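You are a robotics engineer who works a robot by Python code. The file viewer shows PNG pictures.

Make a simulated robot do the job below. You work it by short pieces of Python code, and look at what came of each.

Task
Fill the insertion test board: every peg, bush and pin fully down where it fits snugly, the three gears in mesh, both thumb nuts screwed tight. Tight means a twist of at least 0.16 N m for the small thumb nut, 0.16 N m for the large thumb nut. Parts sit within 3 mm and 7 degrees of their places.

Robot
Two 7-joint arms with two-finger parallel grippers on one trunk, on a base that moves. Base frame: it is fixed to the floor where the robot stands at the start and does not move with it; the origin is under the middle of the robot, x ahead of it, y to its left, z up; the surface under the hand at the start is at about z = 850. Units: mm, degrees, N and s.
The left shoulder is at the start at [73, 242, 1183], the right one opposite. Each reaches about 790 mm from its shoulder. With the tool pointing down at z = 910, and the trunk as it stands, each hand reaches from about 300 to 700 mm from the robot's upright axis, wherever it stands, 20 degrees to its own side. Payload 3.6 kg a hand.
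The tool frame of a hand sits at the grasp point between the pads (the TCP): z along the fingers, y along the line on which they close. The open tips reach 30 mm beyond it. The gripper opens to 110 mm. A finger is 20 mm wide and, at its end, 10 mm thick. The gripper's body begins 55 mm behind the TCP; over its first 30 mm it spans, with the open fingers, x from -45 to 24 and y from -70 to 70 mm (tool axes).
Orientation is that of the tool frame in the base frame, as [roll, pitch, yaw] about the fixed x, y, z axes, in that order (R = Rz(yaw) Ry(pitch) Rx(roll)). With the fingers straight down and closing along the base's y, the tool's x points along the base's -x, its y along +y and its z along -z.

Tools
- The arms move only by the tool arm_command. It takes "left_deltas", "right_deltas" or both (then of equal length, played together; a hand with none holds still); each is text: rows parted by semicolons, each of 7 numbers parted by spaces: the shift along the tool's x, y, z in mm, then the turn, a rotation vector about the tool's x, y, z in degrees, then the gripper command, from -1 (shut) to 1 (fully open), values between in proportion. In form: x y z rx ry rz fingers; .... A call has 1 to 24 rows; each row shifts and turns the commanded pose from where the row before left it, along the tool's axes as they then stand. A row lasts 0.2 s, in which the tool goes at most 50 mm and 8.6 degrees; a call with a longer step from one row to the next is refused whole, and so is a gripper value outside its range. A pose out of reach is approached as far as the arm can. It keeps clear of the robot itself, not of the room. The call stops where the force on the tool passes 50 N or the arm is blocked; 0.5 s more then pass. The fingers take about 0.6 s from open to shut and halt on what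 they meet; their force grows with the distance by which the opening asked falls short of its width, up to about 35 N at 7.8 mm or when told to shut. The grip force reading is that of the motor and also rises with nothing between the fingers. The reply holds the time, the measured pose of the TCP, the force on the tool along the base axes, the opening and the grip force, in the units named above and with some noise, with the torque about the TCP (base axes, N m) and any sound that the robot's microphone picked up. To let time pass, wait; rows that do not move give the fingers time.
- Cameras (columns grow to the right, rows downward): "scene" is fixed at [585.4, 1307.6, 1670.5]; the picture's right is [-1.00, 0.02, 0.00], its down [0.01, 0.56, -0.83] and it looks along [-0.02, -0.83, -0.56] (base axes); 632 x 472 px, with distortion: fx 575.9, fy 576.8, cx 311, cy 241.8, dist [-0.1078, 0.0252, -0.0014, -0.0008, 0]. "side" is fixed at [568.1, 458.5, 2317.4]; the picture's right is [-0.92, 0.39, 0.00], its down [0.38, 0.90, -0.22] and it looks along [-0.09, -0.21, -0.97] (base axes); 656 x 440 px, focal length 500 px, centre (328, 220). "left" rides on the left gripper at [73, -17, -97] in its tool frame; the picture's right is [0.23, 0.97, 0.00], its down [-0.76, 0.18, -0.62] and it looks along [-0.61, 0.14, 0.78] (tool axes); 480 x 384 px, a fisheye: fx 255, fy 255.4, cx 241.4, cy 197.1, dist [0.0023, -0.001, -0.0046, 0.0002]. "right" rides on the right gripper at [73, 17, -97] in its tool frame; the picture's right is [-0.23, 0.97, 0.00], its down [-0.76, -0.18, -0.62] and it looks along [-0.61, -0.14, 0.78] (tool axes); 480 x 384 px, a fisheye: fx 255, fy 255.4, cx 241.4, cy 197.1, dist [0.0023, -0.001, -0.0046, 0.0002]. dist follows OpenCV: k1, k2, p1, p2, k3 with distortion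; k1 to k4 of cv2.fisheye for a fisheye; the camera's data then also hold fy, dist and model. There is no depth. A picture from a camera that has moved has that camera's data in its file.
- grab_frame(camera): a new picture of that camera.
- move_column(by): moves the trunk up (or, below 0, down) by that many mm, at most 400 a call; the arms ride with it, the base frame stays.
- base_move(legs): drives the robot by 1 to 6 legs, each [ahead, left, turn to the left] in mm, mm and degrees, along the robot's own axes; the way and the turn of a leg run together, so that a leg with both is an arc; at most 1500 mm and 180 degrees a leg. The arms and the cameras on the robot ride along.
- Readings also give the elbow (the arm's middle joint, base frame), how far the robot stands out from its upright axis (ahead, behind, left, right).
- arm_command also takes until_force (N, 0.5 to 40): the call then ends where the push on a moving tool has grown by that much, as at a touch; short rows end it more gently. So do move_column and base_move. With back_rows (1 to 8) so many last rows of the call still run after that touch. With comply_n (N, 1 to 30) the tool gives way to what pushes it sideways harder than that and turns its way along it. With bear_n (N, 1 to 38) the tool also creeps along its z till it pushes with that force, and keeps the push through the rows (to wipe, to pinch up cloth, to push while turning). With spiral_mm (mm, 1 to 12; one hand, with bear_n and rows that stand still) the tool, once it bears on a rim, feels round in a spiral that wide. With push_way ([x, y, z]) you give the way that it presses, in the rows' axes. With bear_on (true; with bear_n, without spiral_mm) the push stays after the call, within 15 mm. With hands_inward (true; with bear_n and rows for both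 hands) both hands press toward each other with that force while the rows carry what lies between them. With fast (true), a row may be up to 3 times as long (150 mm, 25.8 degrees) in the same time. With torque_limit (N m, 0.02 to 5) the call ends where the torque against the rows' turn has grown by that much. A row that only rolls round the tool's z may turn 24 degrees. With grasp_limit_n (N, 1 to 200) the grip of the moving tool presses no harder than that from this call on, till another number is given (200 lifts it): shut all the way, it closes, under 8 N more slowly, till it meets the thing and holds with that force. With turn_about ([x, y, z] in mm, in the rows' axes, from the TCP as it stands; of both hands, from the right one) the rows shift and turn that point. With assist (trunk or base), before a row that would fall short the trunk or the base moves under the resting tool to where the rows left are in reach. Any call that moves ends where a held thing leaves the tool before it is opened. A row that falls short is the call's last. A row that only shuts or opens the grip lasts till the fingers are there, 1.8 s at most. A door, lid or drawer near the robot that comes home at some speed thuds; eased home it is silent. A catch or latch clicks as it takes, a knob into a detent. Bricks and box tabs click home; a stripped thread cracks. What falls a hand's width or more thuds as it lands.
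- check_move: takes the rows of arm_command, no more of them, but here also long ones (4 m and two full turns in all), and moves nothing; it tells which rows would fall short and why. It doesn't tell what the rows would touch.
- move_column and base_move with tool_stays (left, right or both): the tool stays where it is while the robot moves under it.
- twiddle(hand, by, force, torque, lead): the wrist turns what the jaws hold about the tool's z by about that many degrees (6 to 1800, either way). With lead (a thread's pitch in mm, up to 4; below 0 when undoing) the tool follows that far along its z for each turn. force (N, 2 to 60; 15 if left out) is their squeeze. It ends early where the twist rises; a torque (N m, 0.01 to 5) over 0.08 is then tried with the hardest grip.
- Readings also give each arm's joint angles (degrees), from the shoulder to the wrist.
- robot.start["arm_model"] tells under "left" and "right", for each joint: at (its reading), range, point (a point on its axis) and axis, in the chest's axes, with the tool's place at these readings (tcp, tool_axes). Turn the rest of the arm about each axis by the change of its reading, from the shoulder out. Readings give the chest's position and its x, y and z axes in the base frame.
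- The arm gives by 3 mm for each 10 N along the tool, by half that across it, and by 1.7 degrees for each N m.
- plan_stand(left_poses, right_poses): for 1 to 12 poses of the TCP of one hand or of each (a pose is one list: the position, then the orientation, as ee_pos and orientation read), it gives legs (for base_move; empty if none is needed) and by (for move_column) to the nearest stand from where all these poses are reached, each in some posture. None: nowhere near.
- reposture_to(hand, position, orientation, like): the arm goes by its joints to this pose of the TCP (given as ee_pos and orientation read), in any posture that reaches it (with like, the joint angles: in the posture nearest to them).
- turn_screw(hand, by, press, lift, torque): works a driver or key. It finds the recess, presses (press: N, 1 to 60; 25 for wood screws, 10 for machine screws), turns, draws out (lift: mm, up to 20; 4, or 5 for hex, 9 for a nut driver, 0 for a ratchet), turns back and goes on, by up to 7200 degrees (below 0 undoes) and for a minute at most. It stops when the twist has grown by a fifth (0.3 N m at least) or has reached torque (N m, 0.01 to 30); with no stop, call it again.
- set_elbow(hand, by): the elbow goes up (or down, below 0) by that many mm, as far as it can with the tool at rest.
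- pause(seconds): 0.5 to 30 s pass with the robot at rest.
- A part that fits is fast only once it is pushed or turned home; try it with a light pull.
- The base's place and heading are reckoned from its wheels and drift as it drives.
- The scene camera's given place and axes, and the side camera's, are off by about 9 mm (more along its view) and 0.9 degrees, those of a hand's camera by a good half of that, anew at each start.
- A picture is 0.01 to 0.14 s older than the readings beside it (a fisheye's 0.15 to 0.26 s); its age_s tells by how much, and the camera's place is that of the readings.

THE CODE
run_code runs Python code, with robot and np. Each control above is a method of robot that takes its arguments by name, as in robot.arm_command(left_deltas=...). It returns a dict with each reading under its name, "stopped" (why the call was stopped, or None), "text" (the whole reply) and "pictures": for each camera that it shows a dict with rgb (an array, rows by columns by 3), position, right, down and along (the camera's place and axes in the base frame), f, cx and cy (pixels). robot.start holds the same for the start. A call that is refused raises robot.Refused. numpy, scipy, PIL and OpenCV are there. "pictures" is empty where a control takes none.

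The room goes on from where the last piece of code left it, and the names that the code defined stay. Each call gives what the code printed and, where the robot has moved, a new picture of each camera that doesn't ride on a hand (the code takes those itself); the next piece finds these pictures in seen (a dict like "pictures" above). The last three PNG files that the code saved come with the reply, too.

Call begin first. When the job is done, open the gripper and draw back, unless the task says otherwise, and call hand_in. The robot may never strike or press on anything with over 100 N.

Request:
begin()

```text
The code runs in /workdir/runs/start0.
clock: 0.0
left_ee_pos: [458.4, 337.0, 1200.2]
left_orientation: [-180.0, 0.1, 179.9]
left_force: [0.0, -0.2, 0.7]
left_moment: [0.04, 0.03, 0.0]
left_finger_gap: 110.2
left_finger_force: 0.1
left_joint angles: [134.8, 57.4, -100.9, 95.5, 163.8, -137.6, 91.9]
left_elbow: [231.7, 487.3, 1294.4]
right_ee_pos: [402.7, -89.6, 1153.6]
right_orientation: [-179.9, 0.0, -180.0]
right_force: [0.2, -0.3, -0.1]
right_moment: [0.0, -0.01, 0.02]
right_finger_gap: 110.0
right_finger_force: 0.0
right_joint angles: [130.0, 28.9, -96.5, 109.3, -96.2, 109.1, -136.4]
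right_elbow: [317.0, -364.5, 1328.3]
trunk travel left (down, up): [-299.0, 464.0]
robot x, y, heading: [2.4, 2.2, 0.2]
stands out: [509.0, 270.0, 559.0, 428.0]
chest position: [53.9, 0.2, 1186.1]
chest axes: [[0.9889, 0.0, -0.1486], [0.0, 1.0, -0.0001], [0.1486, 0.0001, 0.9889]]
at 0 s; pictures: scene, side
```

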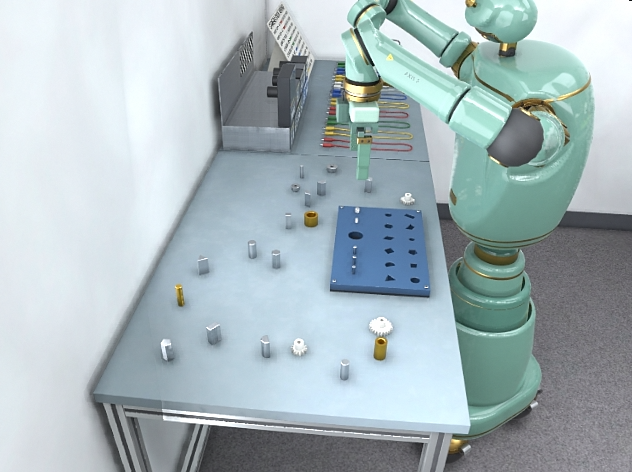

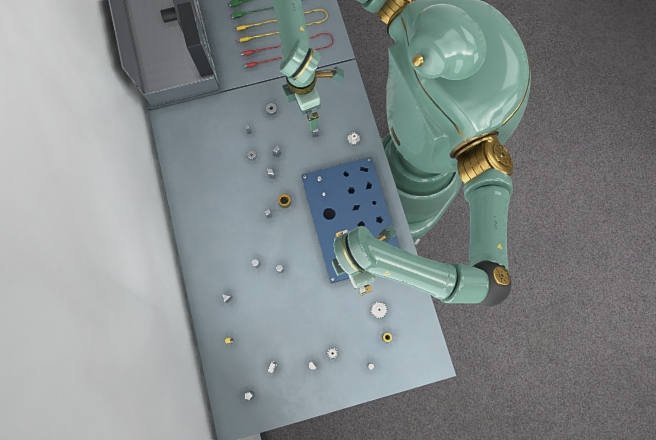

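```python
import numpy as np, cv2, time
from PIL import Image
print(robot.start.keys())
print(robot.start['arm_model'])
for k,v in robot.start['pictures'].items(): print(k,{a:b for a,b in v.items() if a!='rgb'})
r=robot.grab_frame(camera='left'); print(r.keys()); print(r['text'])
pl=r['pictures']['left']; print({a:b for a,b in pl.items() if a!='rgb'})
pr=robot.grab_frame(camera='right')['pictures']['right']
Image.fromarray(pl['rgb']).resize((960,768),Image.LANCZOS).save('l.png')
Image.fromarray(pr['rgb']).resize((960,768),Image.LANCZOS).save('r.png')
s=robot.start['pictures']['scene']['rgb']
Image.fromarray(s[140:420,130:460]).resize((1320,1120),Image.LANCZOS).save('s.png')
print([m for m in dir(robot) if not m.startswith('_')])
```

```text
dict_keys(['stopped', 'text', 'clock', 'left_ee_pos', 'left_orientation', 'left_force', 'left_moment', 'left_finger_gap', 'left_finger_force', 'left_joint angles', 'left_elbow', 'right_ee_pos', 'right_orientation', 'right_force', 'right_moment', 'right_finger_gap', 'right_finger_force', 'right_joint angles', 'right_elbow', 'trunk travel left (down, up)', 'robot x, y, heading', 'stands out', 'chest position', 'chest axes', 'pictures', 'arm_model'])
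{'left': {'at': [134.79, 57.4, -100.94, 95.47, 163.75, -137.65, 91.85], 'range': [[-66.0, 170.0], [-23.0, 147.0], [-147.0, 147.0], [2.0, 144.0], [-164.0, 164.0], [-164.0, 164.0], [-172.0, 172.0]], 'point': [[19.3, 173.6, 0.2], [19.3, 241.6, 0.2], [55.1, 320.4, 35.8], [159.6, 489.0, 131.8], [235.4, 456.1, 181.9], [368.8, 337.2, 262.2], [377.0, 337.2, 207.8]], 'axis': [[0.0, -1.0, -0.0001], [-0.7048, -0.0001, 0.7094], [-0.3821, -0.8424, -0.3798], [0.5786, 0.1023, -0.8092], [-0.6809, 0.6068, -0.4101], [-0.9304, 0.0275, 0.3656], [-0.149, 0.0002, 0.9888]], 'slides': [False, False, False, False, False, False, False], 'tcp': [397.1, 337.2, 74.3], 'tool_axes': [[-0.9888, -0.0007, -0.149], [-0.0007, 1.0, -0.0003], [0.149, -0.0002, -0.9888]]}, 'right': {'at': [130.05, 28.92, -96.53, 109.25, -96.16, 109.07, -136.43], 'range': [[-66.0, 170.0], [-23.0, 147.0], [-147.0, 147.0], [2.0, 144.0], [-164.0, 164.0], [-164.0, 164.0], [-172.0, 172.0]], 'point': [[19.3, -173.8, 0.2], [19.3, -241.8, 0.2], [82.0, -287.1, 52.9], [241.2, -367.4, 182.5], [281.9, -282.0, 202.3], [320.1, -89.9, 207.1], [328.2, -89.9, 152.7]], 'axis': [[0.0, -1.0, -0.0001], [0.6438, 0.0001, -0.7652], [0.6698, -0.4836, 0.5635], [-0.5975, 0.0994, 0.7956], [0.1953, 0.9805, 0.0241], [-0.5163, 0.6273, -0.583], [0.1481, 0.0002, -0.989]], 'slides': [False, False, False, False, False, False, False], 'tcp': [348.2, -89.9, 19.1], 'tool_axes': [[-0.989, -0.0003, -0.1481], [-0.0003, 1.0, 0.0001], [0.1481, 0.0002, -0.989]]}}
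scene {'position': array([ 585.4, 1307.6, 1670.5]), 'right': array([-0.9998,  0.0213,  0.    ]), 'down': array([ 0.0118,  0.5551, -0.8317]), 'along': array([-0.0177, -0.8315, -0.5552]), 'f': 575.9, 'cx': 311.0, 'cy': 241.8, 'fy': 576.8, 'dist': array([-0.1078,  0.0252, -0.0014, -0.0008,  0.    ]), 'model': 'radial', 'age_s': 0.085}
right {'position': array([ 329.6,  -74.1, 1250.2]), 'right': array([2.269e-01, 9.739e-01, 4.000e-04]), 'down': array([ 0.7611, -0.1776,  0.6239]), 'along': array([ 0.6077, -0.1413, -0.7815]), 'f': 255.0, 'cx': 241.4, 'cy': 197.1, 'fy': 255.4, 'dist': array([ 0.0023, -0.001 , -0.0046,  0.0002]), 'model': 'fisheye', 'age_s': 0.189}
left {'position': array([ 386. ,  320.1, 1296.5]), 'right': array([-2.280e-01,  9.737e-01,  4.000e-04]), 'down': array([0.7613, 0.1781, 0.6235]), 'along': array([ 0.6069,  0.1424, -0.7819]), 'f': 255.0, 'cx': 241.4, 'cy': 197.1, 'fy': 255.4, 'dist': array([ 0.0023, -0.001 , -0.0046,  0.0002]), 'model': 'fisheye', 'age_s': 0.202}
side {'position': array([ 568.1,  458.5, 2317.4]), 'right': array([-0.9206,  0.3904,  0.    ]), 'down': array([ 0.3805,  0.8974, -0.2234]), 'along': array([-0.0872, -0.2057, -0.9747]), 'f': 499.5, 'cx': 328.0, 'cy': 220.0, 'age_s': 0.094}
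dict_keys(['stopped', 'text', 'taken', 'pictures'])
taken
{'position': array([ 386. ,  320.1, 1296.5]), 'right': array([-2.280e-01,  9.737e-01,  4.000e-04]), 'down': array([0.7613, 0.1781, 0.6235]), 'along': array([ 0.6069,  0.1424, -0.7819]), 'f': 255.0, 'cx': 241.4, 'cy': 197.1, 'fy': 255.4, 'dist': array([ 0.0023, -0.001 , -0.0046,  0.0002]), 'model': 'fisheye', 'age_s': 0.202}
['Refused', 'start']
at 0 s; pictures: l.png, r.png, s.png
```

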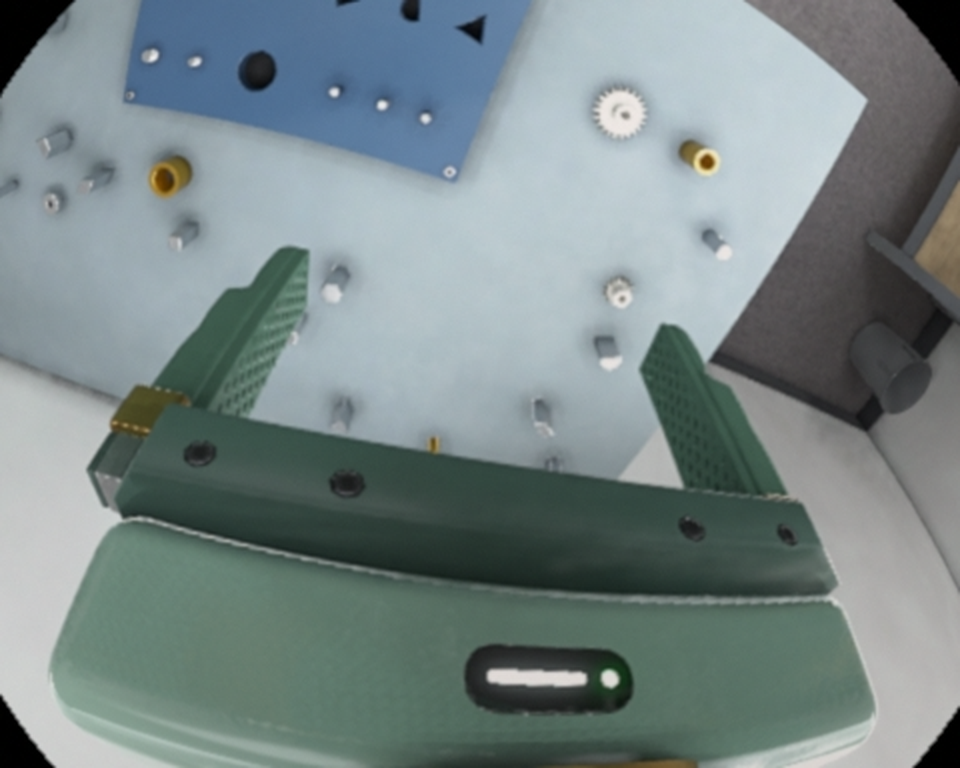

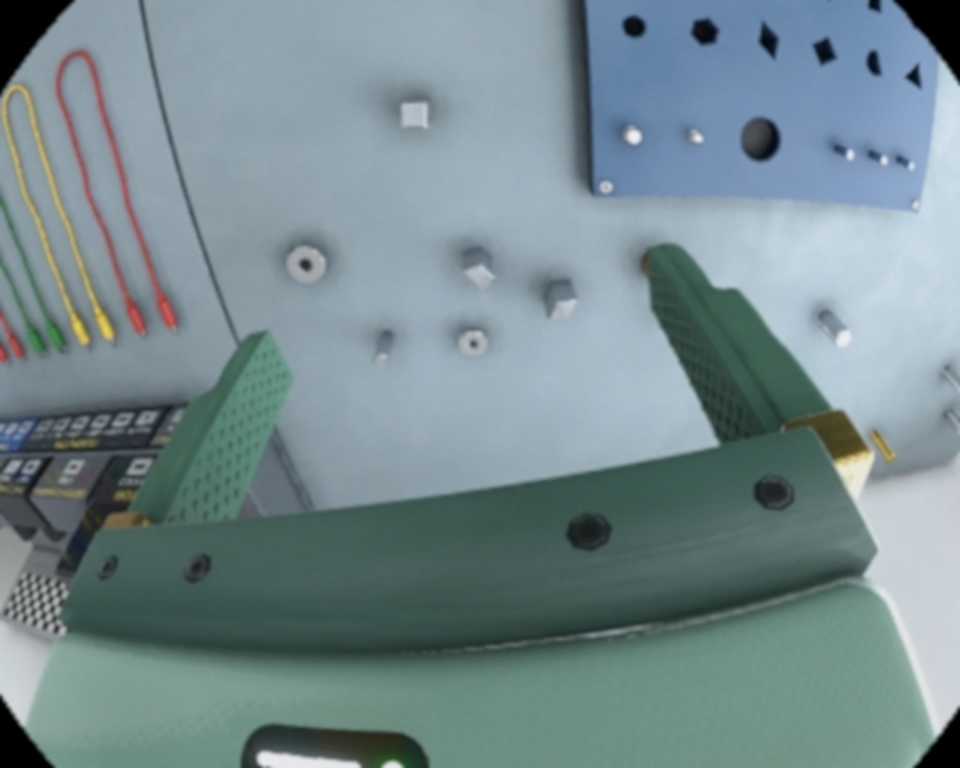

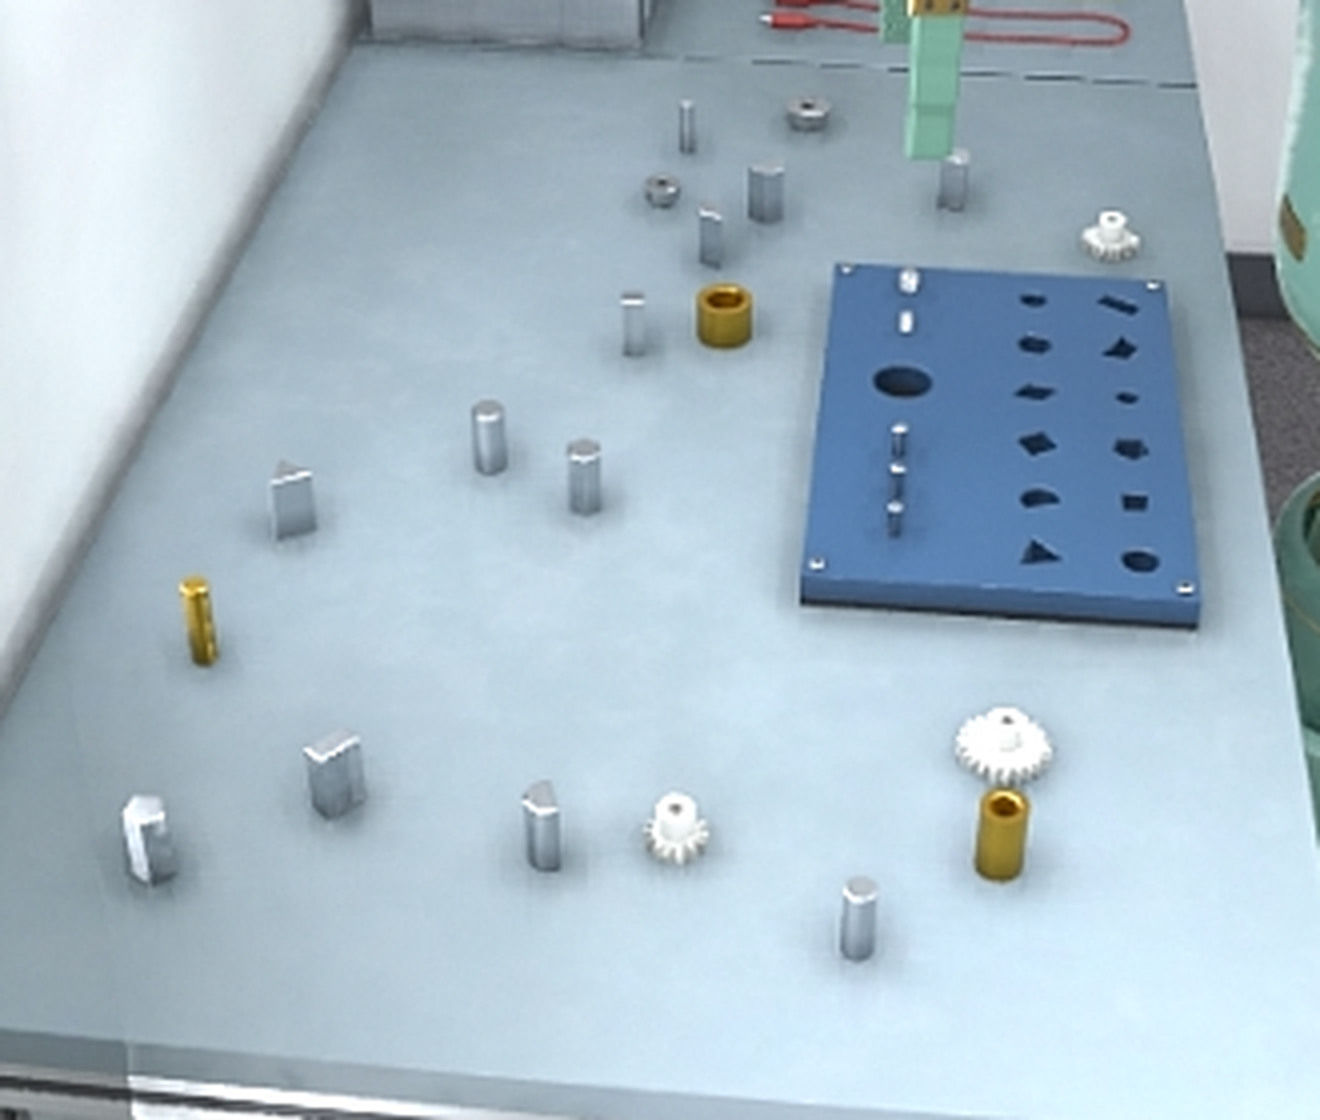

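```python
from scipy.spatial.transform import Rotation as Rot
def Rm(o): return Rot.from_euler('xyz',o,degrees=True).as_matrix()
def camR(p):
    M=np.array([p['right'],p['down'],p['along']],float).T
    u,s,vt=np.linalg.svd(M); return u@vt
def proj(p,P):
    P=np.atleast_2d(np.array(P,float)); c=(P-p['position'])@camR(p)
    fx=p['f']; fy=p.get('fy',fx); m=p.get('model')
    if m=='fisheye':
        r=np.hypot(c[:,0],c[:,1]); th=np.arctan2(r,c[:,2]); k=p['dist']
        td=th*(1+k[0]*th**2+k[1]*th**4+k[2]*th**6+k[3]*th**8)
        s=td/np.maximum(r,1e-9)
        return np.c_[p['cx']+fx*c[:,0]*s,p['cy']+fy*c[:,1]*s]
    x=c[:,0]/c[:,2]; y=c[:,1]/c[:,2]
    if m=='radial':
        k1,k2,p1,p2,k3=p['dist']; r2=x*x+y*y; d=1+k1*r2+k2*r2*r2+k3*r2**3
        x,y=x*d+2*p1*x*y+p2*(r2+2*x*x), y*d+p1*(r2+2*y*y)+2*p2*x*y
    return np.c_[p['cx']+fx*x,p['cy']+fy*y]
def ray(p,uv):
    uv=np.atleast_2d(np.array(uv,float)); fx=p['f']; fy=p.get('fy',fx); m=p.get('model')
    x=(uv[:,0]-p['cx'])/fx; y=(uv[:,1]-p['cy'])/fy
    if m=='fisheye':
        td=np.hypot(x,y); th=td.copy(); k=p['dist']
        for i in range(10): th=td/(1+k[0]*th**2+k[1]*th**4+k[2]*th**6+k[3]*th**8)
        s=np.sin(th)/np.maximum(td,1e-9); c=np.c_[x*s,y*s,np.cos(th)]
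    else:
        if m=='radial':
            K=np.array([[fx,0,p['cx']],[0,fy,p['cy']],[0,0,1]])
            q=cv2.undistortPoints(uv.reshape(-1,1,2),K,np.array(p['dist'])).reshape(-1,2); x,y=q[:,0],q[:,1]
        c=np.c_[x,y,np.ones_like(x)]; c/=np.linalg.norm(c,axis=1)[:,None]
    return c@camR(p).T
def onz(p,uv,z):
    d=ray(p,uv); t=(z-p['position'][2])/d[:,2]; return p['position']+d*t[:,None]
def ortho(p,x0,x1,y0,y1,z,s):
    # image: up = +x, left = +y
    xs=x1-(np.arange(int((x1-x0)*s))+.5)/s; ys=y1-(np.arange(int((y1-y0)*s))+.5)/s
    X,Y=np.meshgrid(xs,ys,indexing='ij'); uv=proj(p,np.c_[X.ravel(),Y.ravel(),np.full(X.size,z)]).astype(np.float32)
    return cv2.remap(p['rgb'],uv[:,0].reshape(X.shape),uv[:,1].reshape(X.shape),cv2.INTER_CUBIC)
def grid(im,x0,x1,y0,y1,s,step=50):
    im=np.ascontiguousarray(im.copy())
    for x in np.arange(np.ceil(x0/step)*step,x1,step):
        r=int((x1-x)*s); cv2.line(im,(0,r),(12,r),(255,0,0),1); cv2.putText(im,'%d'%x,(14,r+4),0,0.4,(255,0,0),1)
    for y in np.arange(np.ceil(y0/step)*step,y1,step):
        c=int((y1-y)*s); cv2.line(im,(c,0),(c,12),(255,0,0),1); cv2.putText(im,'%d'%y,(c-12,24),0,0.4,(255,0,0),1)
    return im
def save(im,n): Image.fromarray(np.ascontiguousarray(im)).save(n)
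S0=robot.start['pictures']
sc=S0['scene']
pts={'thin':(687,150),'nutL':(808,122),'nutS':(661,197),'blk':(765,216),'dia':(710,262),'sq':(951,205),'gearM':(1111,248),'p632':(633,350),'bushL':(725,332),'rnd':(490,465),'hex':(585,507),'tri':(294,530),'pin':(204,658),'rect':(338,803),'pent':(152,872),'half':(544,860),'gearS':(677,845),'gearL':(1004,755),'bushS':(999,866),'rnd2':(857,950)}
rough={}
for k,(u,v) in pts.items():
    rough[k]=onz(sc,[(u+.5)/4-.5+130,(v+.5)/4-.5+140],850)[0]; print(k,rough[k].round(0))
save(grid(ortho(S0['side'],200,900,-250,800,850,1.2),200,900,-250,800,1.2),'o1.png')
save(grid(ortho(S0['scene'],200,900,-250,800,850,1.2),200,900,-250,800,1.2),'o2.png')
```

```text
thin [ 581. -281.  850.]
nutL [ 485. -327.  850.]
nutS [ 601. -205.  850.]
blk [ 525. -175.  850.]
dia [ 566. -108.  850.]
sq [ 386. -189.  850.]
gearM [ 278. -123.  850.]
p632 [619.   7. 850.]
bushL [558. -14. 850.]
rnd [706. 138. 850.]
hex [646. 184. 850.]
tri [819. 204. 850.]
pin [854. 322. 850.]
rect [766. 439. 850.]
pent [853. 487. 850.]
half [658. 481. 850.]
gearS [592. 472. 850.]
gearL [420. 409. 850.]
bushS [432. 491. 850.]
rnd2 [506. 545. 850.]
at 0 s; pictures: o1.png, o2.png
```

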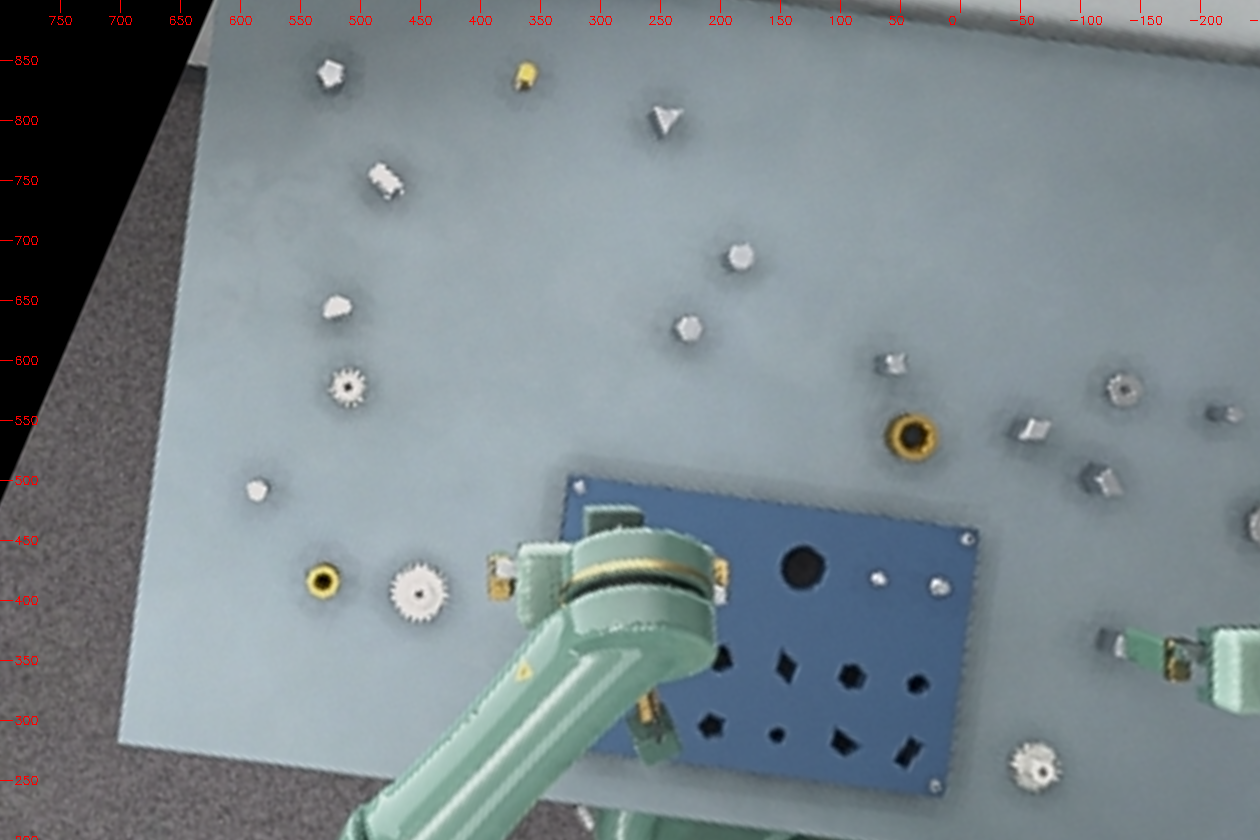

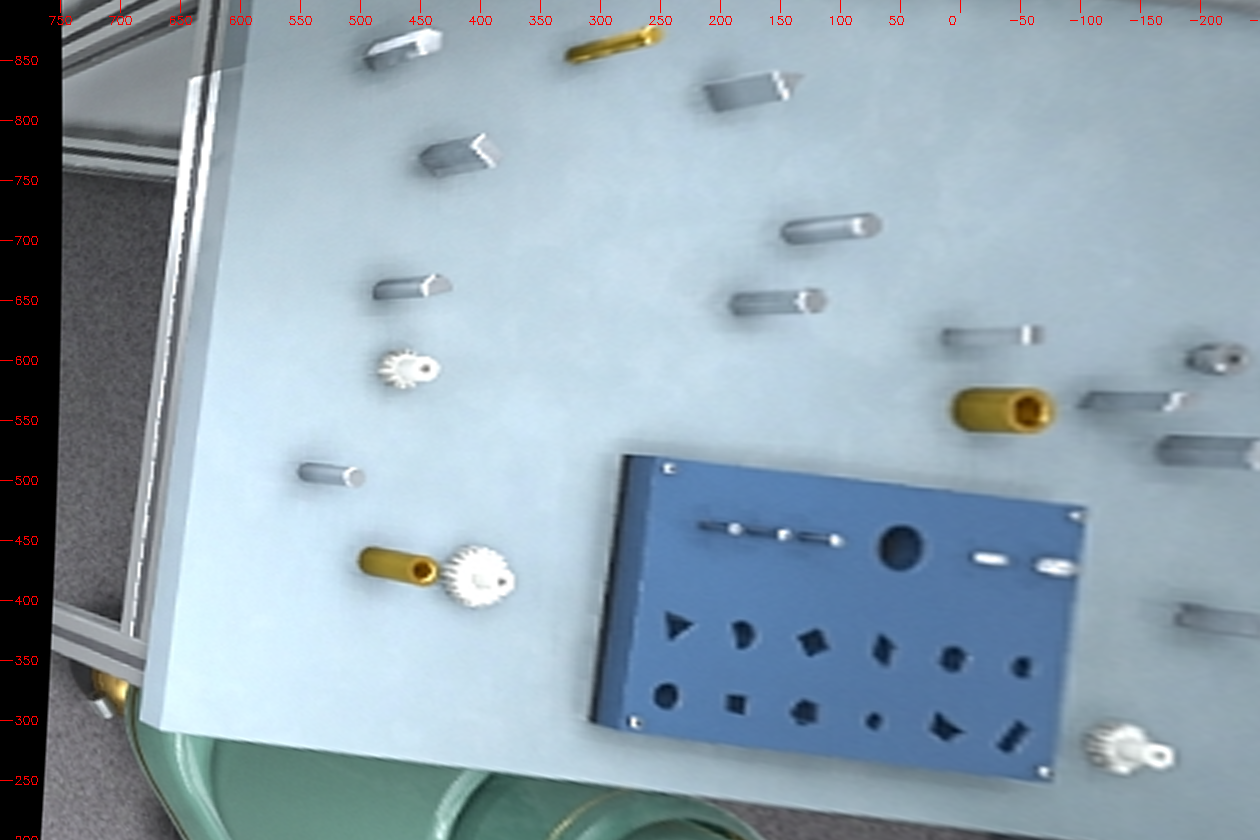

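```python
ST=dict(robot.start)
def upd(r):
    global ST
    ST={**ST,**{k:v for k,v in r.items() if k!='pictures'}}
    return r
for i in range(4):
    r=upd(robot.pause(seconds=0.5)); print(r['left_ee_pos'],r['left_orientation'],r['right_ee_pos'],r['right_orientation'],r['left_force'],r['robot x, y, heading'])
print(r['text'])
def Rdown(yaw): return Rm([180,0,180+yaw])
def pose(h): return np.array(ST[h+'_ee_pos'],float),Rm(ST[h+'_orientation'])
def rows_to(p0,R0,p1,R1,g,step=45,rstep=8,n=None):
    rv=Rot.from_matrix(R0.T@R1).as_rotvec(degrees=True)
    if n is None: n=int(max(1,np.ceil(np.linalg.norm(p1-p0)/step),np.ceil(np.linalg.norm(rv)/rstep)))
    rows=[];R=R0.copy()
    for i in range(n):
        d=R.T@((p1-p0)/n); rows.append([*d,*(rv/n),g]); R=R@Rot.from_rotvec(rv/n,degrees=True).as_matrix()
    return rows
def txt(rows): return '; '.join(' '.join('%.4f'%v for v in r) for r in rows)
def chk(h,p,R,g=1):
    p0,R0=pose(h); rows=rows_to(p0,R0,np.array(p,float),R,g,n=4)
    return robot.check_move(**{h+'_deltas':txt(rows)})
for h,p in [('left',[300,250,910]),('left',[280,50,910]),('left',[420,30,910]),('left',[840,520,900]),('left',[800,240,900]),('left',[690,180,900]),('right',[275,40,910]),('right',[300,260,910]),('right',[550,-220,900]),('right',[260,-60,900])]:
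    print(h,p,chk(h,p,Rdown(0))['text'])
```

```text
[458.1, 337.2, 1199.7] [-180.0, 0.1, -180.0] [403.0, -89.5, 1153.5] [-179.9, 0.0, -180.0] [0.0, 0.3, 0.0] [2.4, 2.2, 0.2]
[458.7, 337.3, 1200.2] [-180.0, 0.1, 179.9] [402.9, -89.4, 1153.7] [-179.9, 0.0, -180.0] [0.4, 0.4, 0.6] [2.4, 2.2, 0.2]
[458.6, 337.3, 1200.3] [-180.0, 0.1, 179.9] [402.9, -89.4, 1153.7] [-179.9, 0.0, -180.0] [0.1, -0.7, 0.1] [2.4, 2.2, 0.2]
[458.6, 337.3, 1200.3] [-180.0, 0.1, 179.9] [402.9, -89.4, 1153.7] [-179.9, 0.0, -180.0] [0.0, -0.7, 0.1] [2.4, 2.2, 0.2]
clock: 2.0
left_ee_pos: [458.6, 337.3, 1200.3]
left_orientation: [-180.0, 0.1, 179.9]
left_force: [0.0, -0.7, 0.1]
left_mean force: [0.18, -0.14, -0.28]
left_moment: [-0.01, 0.03, 0.01]
left_finger_gap: 110.2
left_finger_force: 0.1
left_joint angles: [134.8, 57.4, -101.0, 95.4, 163.8, -137.7, 91.8]
left_elbow: [231.4, 488.9, 1294.6]
right_ee_pos: [402.9, -89.4, 1153.7]
right_orientation: [-179.9, 0.0, -180.0]
right_force: [0.6, 0.3, 0.4]
right_mean force: [-0.19, 0.28, 0.14]
right_moment: [-0.02, -0.01, 0.01]
right_finger_gap: 110.0
right_finger_force: 0.0
right_joint angles: [130.1, 28.9, -96.5, 109.2, -96.1, 109.1, -136.5]
right_elbow: [317.0, -364.5, 1328.3]
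trunk travel left (down, up): [-299.0, 464.0]
robot x, y, heading: [2.4, 2.2, 0.2]
stands out: [510.0, 270.0, 559.0, 428.0]
chest position: [53.9, 0.2, 1186.1]
chest axes: [[0.9889, 0.0, -0.1486], [0.0, 1.0, -0.0001], [0.1486, 0.0001, 0.9889]]
left [300, 250, 910] every row is in reach
left [280, 50, 910] left hand would fall short: row 4 (row 4: the arm would meet the robot's body; short by 40.0 mm and 0.0 degrees; the last pose is in reach with the trunk moved by 50.0 mm; with assist the robot looks for a place from which the rows are in reach)
left [420, 30, 910] every row is in reach
left [840, 520, 900] left hand would fall short: row 2, 3, 4 (row 2: the arm is stretched; short by 5.0 mm and 0.0 degrees; no clear posture reaches the last pose from here; it does with the base 200.0 mm ahead and 0.0 to the left and the trunk moved by -300.0; with assist the robot looks for a place from which the rows are in reach)
left [800, 240, 900] left hand would fall short: row 3, 4 (row 3: the arm is stretched; short by 53.0 mm and 0.0 degrees; no clear posture reaches the last pose from here; it does with the base 100.0 mm ahead and 0.0 to the left and the trunk moved by -300.0; with assist the robot looks for a place from which the rows are in reach)
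left [690, 180, 900] left hand would fall short: row 4 (row 4: the arm is stretched; short by 34.0 mm and 0.0 degrees; the last pose is in reach with the trunk moved by -50.0 mm; with assist the robot looks for a place from which the rows are in reach)
right [275, 40, 910] right hand would fall short: row 4 (row 4: the arm would meet the robot's body; short by 74.0 mm and 0.0 degrees; the last pose is in reach with the trunk moved by 50.0 mm; with assist the robot looks for a place from which the rows are in reach)
right [300, 260, 910] right hand would fall short: row 4 (row 4: joint 2 at its end (1 is at the shoulder); short by 79.0 mm and 0.0 degrees; no clear posture reaches the last pose from here; it does with the base 0.0 mm ahead and 100.0 to the left; it does with the tool turned by [21.0, 21.0, 0.0] degrees about the base axes; with assist the robot looks for a place from which the rows are in reach)
right [550, -220, 900] every row is in reach
right [260, -60, 900] right hand would fall short: row 3, 4 (row 3: the arm would meet the robot's body; short by 8.0 mm and 0.0 degrees; the last pose is in reach with the trunk moved by 100.0 mm; with assist the robot looks for a place from which the rows are in reach)
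at 2 s; pictures: scene, side
```

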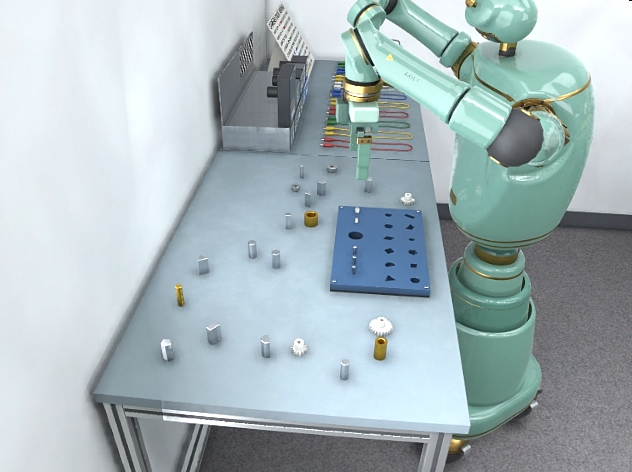

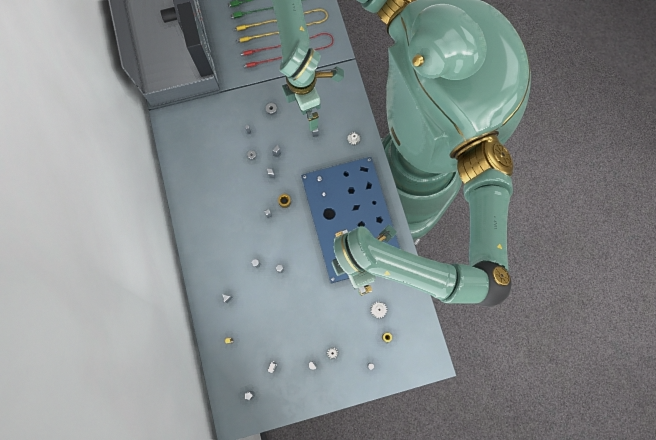

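```python
G={'left':1.0,'right':1.0}
def cmd(h,rows,**kw):
    r=None
    for i in range(0,len(rows),24):
        r=upd(robot.arm_command(**{h+'_deltas':txt(rows[i:i+24])},**kw))
        if r['stopped']: print('STOPPED:',r['stopped']); break
    G[h]=rows[-1][6]
    return r
def err(h,p,R):
    p0,R0=pose(h); return (np.array(p)-p0).round(2),Rot.from_matrix(R@R0.T).as_rotvec(degrees=True).round(2)
def go(h,p,R=None,g=None,step=40,rstep=7,v=False,**kw):
    p0,R0=pose(h); p=np.array(p,float)
    if R is None: R=R0
    if g is None: g=G[h]
    r=cmd(h,rows_to(p0,R0,p,R,g,step,rstep),**kw)
    e=err(h,p,R)
    if v or np.linalg.norm(e[0])>2.5 or np.linalg.norm(e[1])>1.5: print('go err',e,r['text'][:0])
    return r
r=go('right',[400,-260,1160],Rdown(0),v=True)
r=go('left',[400,200,1060],Rdown(0),v=True)
print(r['text'],r['pictures'].keys())
SH=[]
def shot(h,tag=''):
    upd(robot.pause(seconds=0.5))
    p=dict(robot.grab_frame(camera=h)['pictures'][h]); p['tp'],p['tR']=pose(h); p['h']=h; p['tag']=tag; p['gap']=ST[h+'_finger_gap']; p['base']=list(ST['robot x, y, heading']); p['q']=list(ST[h+'_joint angles'])
    SH.append(p); p['i']=len(SH)-1; return p
def up(im,k=2): return cv2.resize(im,None,fx=k,fy=k,interpolation=cv2.INTER_CUBIC)
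p=shot('left'); save(up(p['rgb']),'l.png'); print({a:b for a,b in p.items() if a!='rgb'})
```

```text
go err (array([3.1, 1.5, 1.1]), array([ 0.1,  0. , -0. ])) 
go err (array([ 1.1, -0.6, -0.4]), array([ 0. ,  0.1, -0. ])) 
clock: 6.0
left_ee_pos: [398.9, 200.6, 1060.4]
left_orientation: [-180.0, 0.1, -180.0]
left_force: [-0.4, 0.3, -0.2]
left_moment: [-0.01, -0.02, 0.03]
left_finger_gap: 110.2
left_finger_force: 0.0
left_joint angles: [117.7, 50.8, -98.7, 123.9, 137.7, -107.4, 106.3]
left_elbow: [283.1, 465.9, 1252.1]
right_ee_pos: [396.9, -260.5, 1159.0]
right_orientation: [-179.9, 0.0, -180.0]
right_force: [0.1, -0.5, -0.9]
right_moment: [0.01, 0.03, -0.01]
right_finger_gap: 110.0
right_finger_force: 0.1
right_joint angles: [139.3, 57.1, -106.7, 116.8, -103.1, 119.1, -162.4]
right_elbow: [223.4, -487.5, 1304.6]
left joints allow a turn about the tool's z of: [320.0, -90.0]
trunk travel left (down, up): [-299.0, 464.0]
robot x, y, heading: [2.4, 2.2, 0.2]
stands out: [453.0, 270.0, 531.0, 559.0]
chest position: [53.7, 0.3, 1186.1]
chest axes: [[0.9889, 0.0, -0.1484], [-0.0001, 1.0, -0.0002], [0.1484, 0.0002, 0.9889]] dict_keys([])
{'position': array([ 325.7,  183.5, 1156.5]), 'right': array([-2.285e-01,  9.735e-01, -7.000e-04]), 'down': array([0.7621, 0.1793, 0.6222]), 'along': array([ 0.6058,  0.1416, -0.7828]), 'f': 255.0, 'cx': 241.4, 'cy': 197.1, 'fy': 255.4, 'dist': array([ 0.0023, -0.001 , -0.0046,  0.0002]), 'model': 'fisheye', 'age_s': 0.186, 'tp': array([ 399.2,  200.6, 1060.5]), 'tR': array([[-9.99996954e-01,  1.74532837e-03,  1.74532571e-03],
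       [ 1.74532571e-03,  9.99998477e-01, -3.04617110e-06],
       [-1.74532837e-03, -1.22464659e-16, -9.99998477e-01]]), 'h': 'left', 'tag': '', 'gap': 110.2, 'base': [2.4, 2.2, 0.2], 'q': [117.6, 50.9, -98.7, 123.8, 137.7, -107.4, 106.2], 'i': 0}
at 6 s; pictures: scene, side, l.png
```

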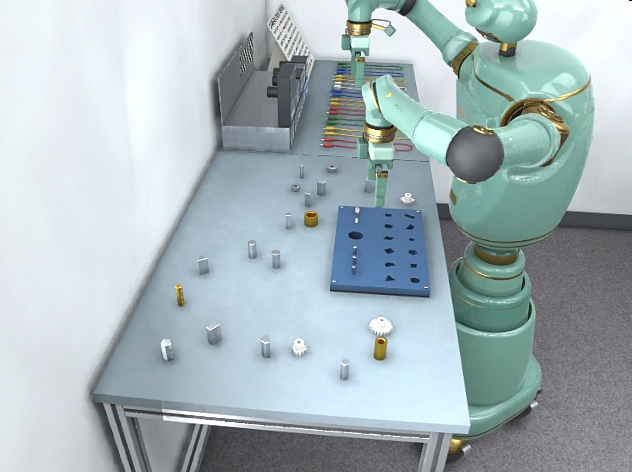

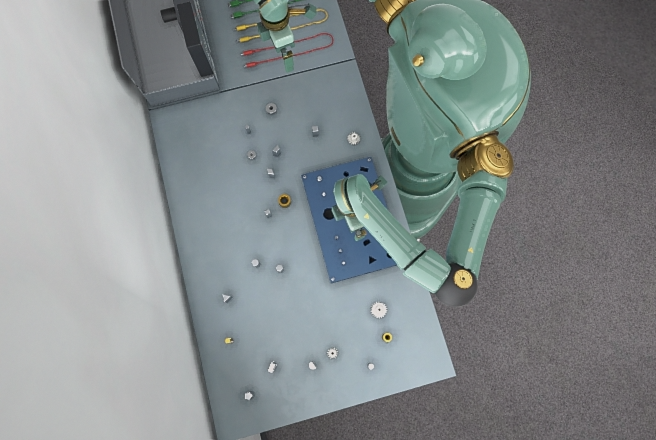

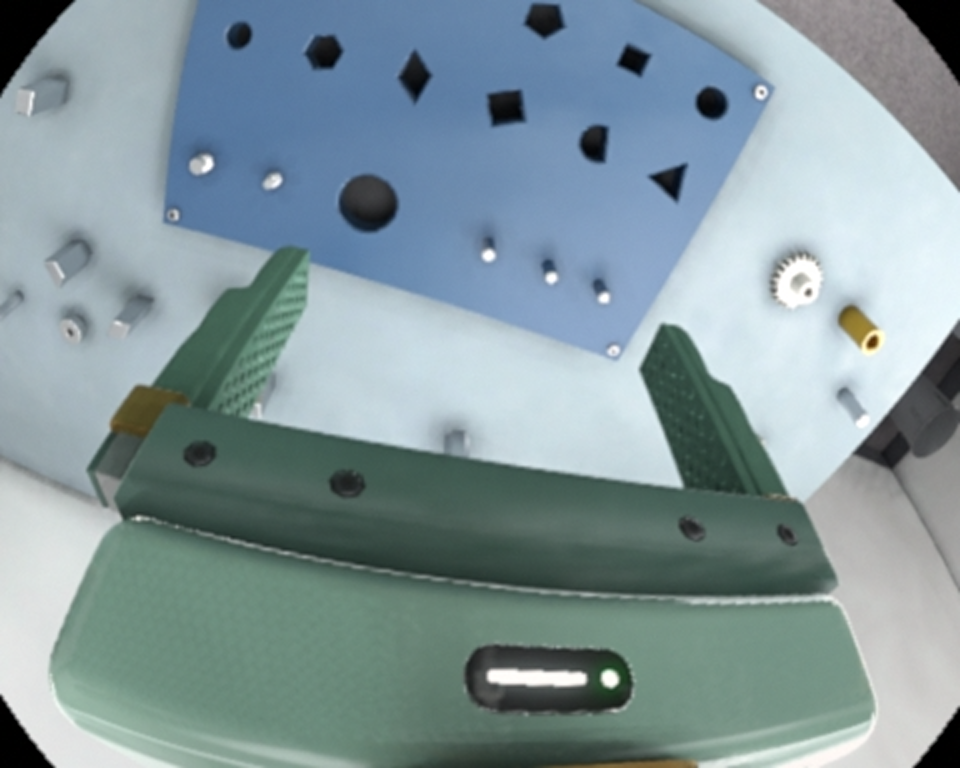

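```python
def tilt(yaw,pitch=0,roll=0): return Rot.from_euler('z',yaw,degrees=True).as_matrix()@Rot.from_euler('yx',[pitch,roll],degrees=True).as_matrix()@Rdown(0)
views=[([340,200,1040],tilt(0)),([340,110,1000],tilt(-30)),([350,200,980],tilt(-60)),([380,290,1000],tilt(-90)),([360,220,970],tilt(-20)),([360,150,990],tilt(30)),([380,100,1010],tilt(60)),([380,180,1030],tilt(0,15,0))]
for P,R in views:
    c=chk('left',P,R)['text']; print(P,c[:150])
    if 'every row' not in c: continue
    r=go('left',P,R,v=True); print(ST['left_joint angles'],ST.get("left joints allow a turn about the tool's z of"))
    shot('left','cal')
def sheet(ims,nc=3):
    ims=list(ims)
    while len(ims)%nc: ims.append(np.zeros_like(ims[0]))
    return np.vstack([np.hstack(ims[i:i+nc]) for i in range(0,len(ims),nc)])
save(sheet([s['rgb'] for s in SH]),'l.png')
```

```text
[340, 200, 1040] every row is in reach
go err (array([ 0.8,  0.1, -0.3]), array([ 0. ,  0.2, -0. ])) 
[117.6, 55.0, -100.1, 137.5, 133.9, -103.7, 113.7] [320.0, -80.0]
[340, 110, 1000] every row is in reach
go err (array([-0.8, -0.4,  1. ]), array([ 0.06, -0.5 , -0.1 ])) 
[106.3, 35.4, -96.4, 131.8, 125.4, -101.5, 97.4] [310.0, -120.0]
[350, 200, 980] every row is in reach
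go err (array([-1.2,  0.6,  1. ]), array([-0.19,  0.12,  0.  ])) 
[96.1, 54.5, -90.8, 135.7, 121.7, -108.4, 56.0] [260.0, -140.0]
[380, 290, 1000] every row is in reach
go err (array([-1.2,  1.4, -0.4]), array([ 0.4, -0.3,  0.2])) 
[92.9, 69.3, -82.5, 128.9, 127.8, -113.6, 6.8] [210.0, -170.0]
[360, 220, 970] every row is in reach
go err (array([ 1. , -0.1,  0.6]), array([-0.28,  0.1 ,  0.1 ])) 
[97.1, 58.3, -94.3, 134.6, 118.6, -105.1, 89.5] [290.0, -90.0]
[360, 150, 990] every row is in reach
go err (array([ 0.7, -0.1, -0.2]), array([ 0.,  0., -0.])) 
[107.9, 43.2, -101.2, 131.4, 122.3, -98.4, 147.5] [360.0, -50.0]
[380, 100, 1010] every row is in reach
go err (array([-0.2, -0.9, -0.6]), array([-0.14, -0.04, -0.6 ])) 
[120.6, 30.4, -110.6, 122.8, 126.9, -86.4, 172.8] [360.0, -40.0]
[380, 180, 1030] every row is in reach
go err (array([ 0.8, -0.3,  0.2]), array([ 0.1 , -0.1 ,  0.47])) 
[112.8, 45.2, -101.5, 117.6, 147.3, -108.5, 104.6] [310.0, -100.0]
at 24 s; pictures: scene, side, l.png
```

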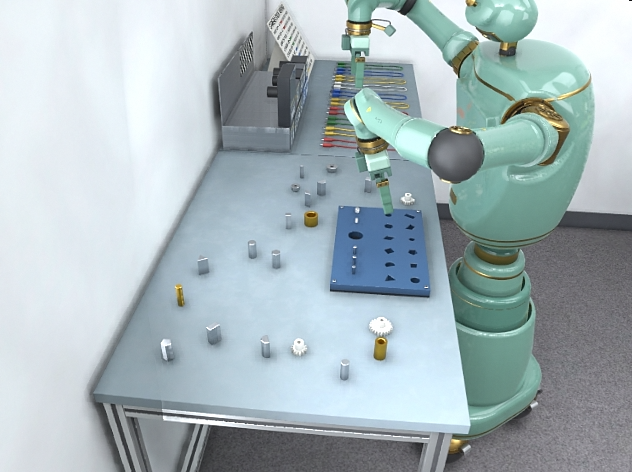

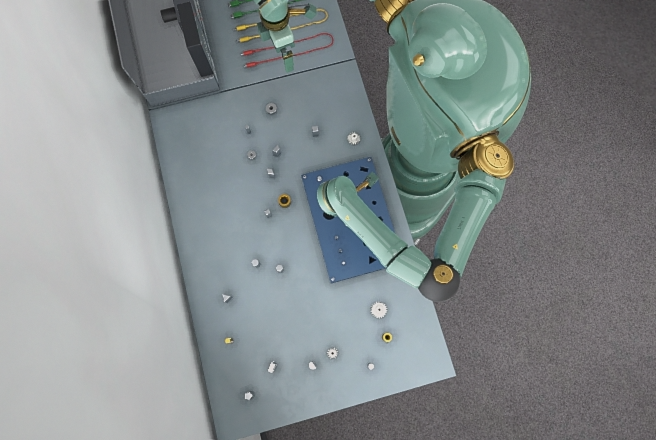

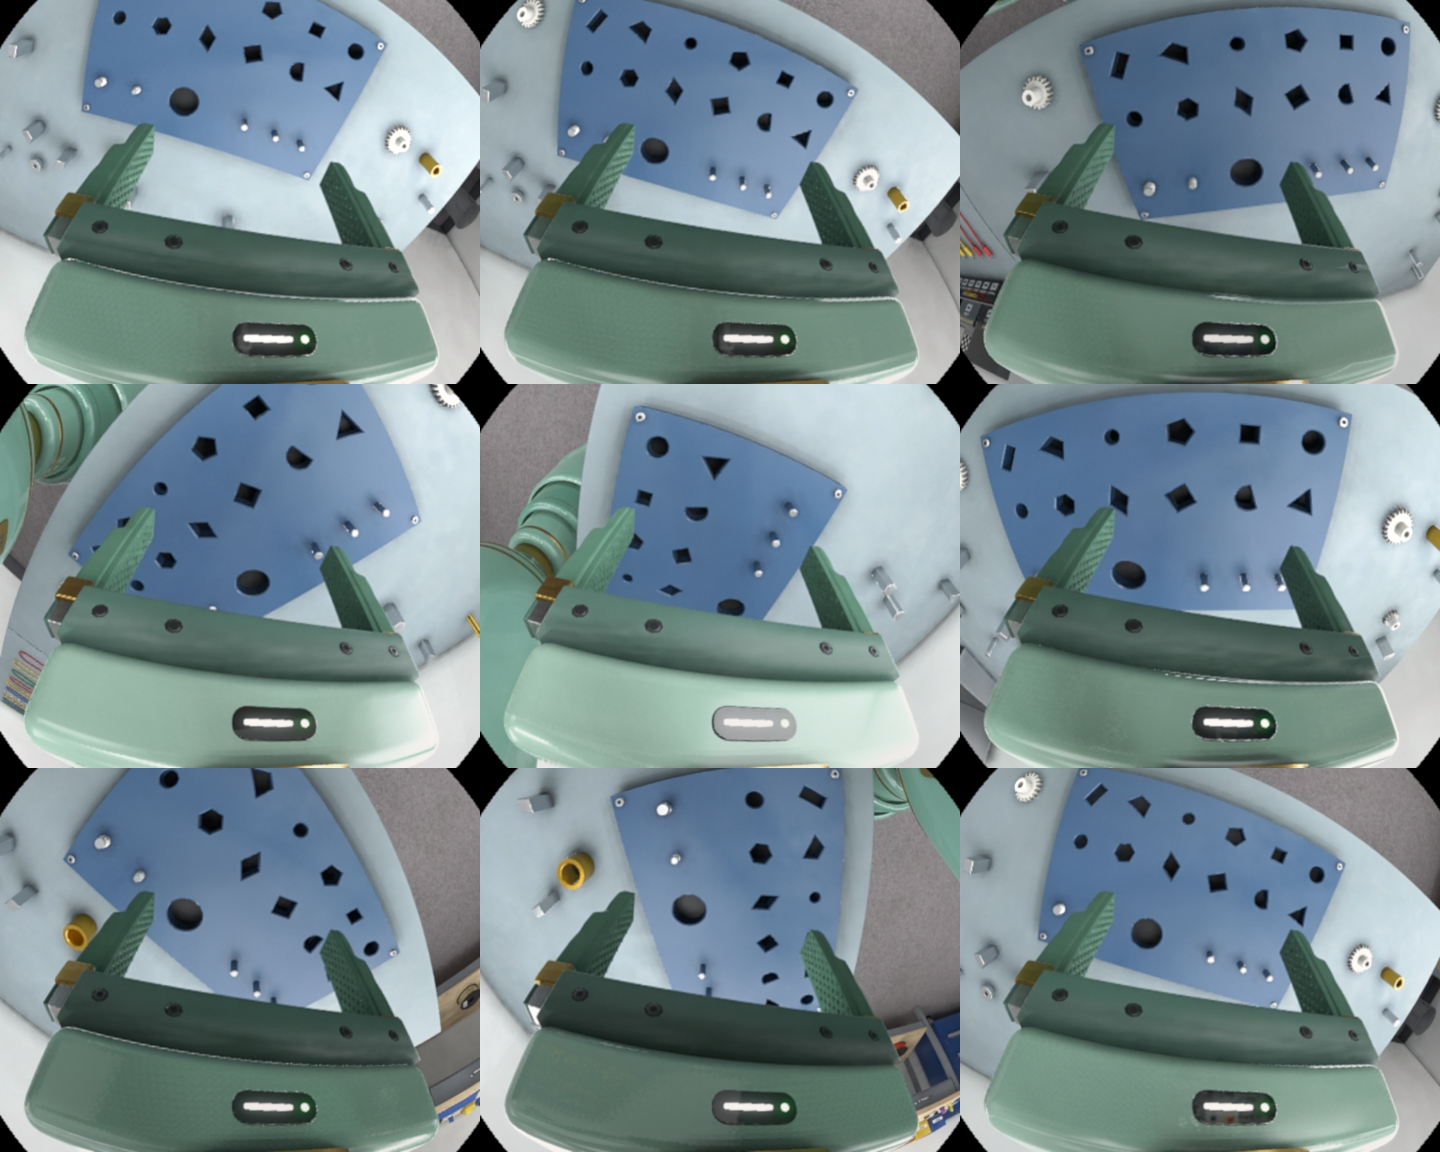

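```python
from scipy.optimize import least_squares
from scipy import ndimage as ndi
CAL={'left':np.zeros(6),'right':np.zeros(6)}
def cc(p,c=None):
    if c is None: c=CAL[p['h']]
    R=camR(p); R2=R@Rot.from_rotvec(c[3:6],degrees=True).as_matrix()
    q=dict(p); q['position']=p['position']+R@c[:3]; q['right'],q['down'],q['along']=R2.T
    return q
ims=[grid(ortho(cc(SH[i]),220,520,-40,340,875,1.6),220,520,-40,340,1.6) for i in (1,2,5,7)]
save(sheet(ims,2),'l.png')
```

```text
at 24 s; pictures: l.png
```

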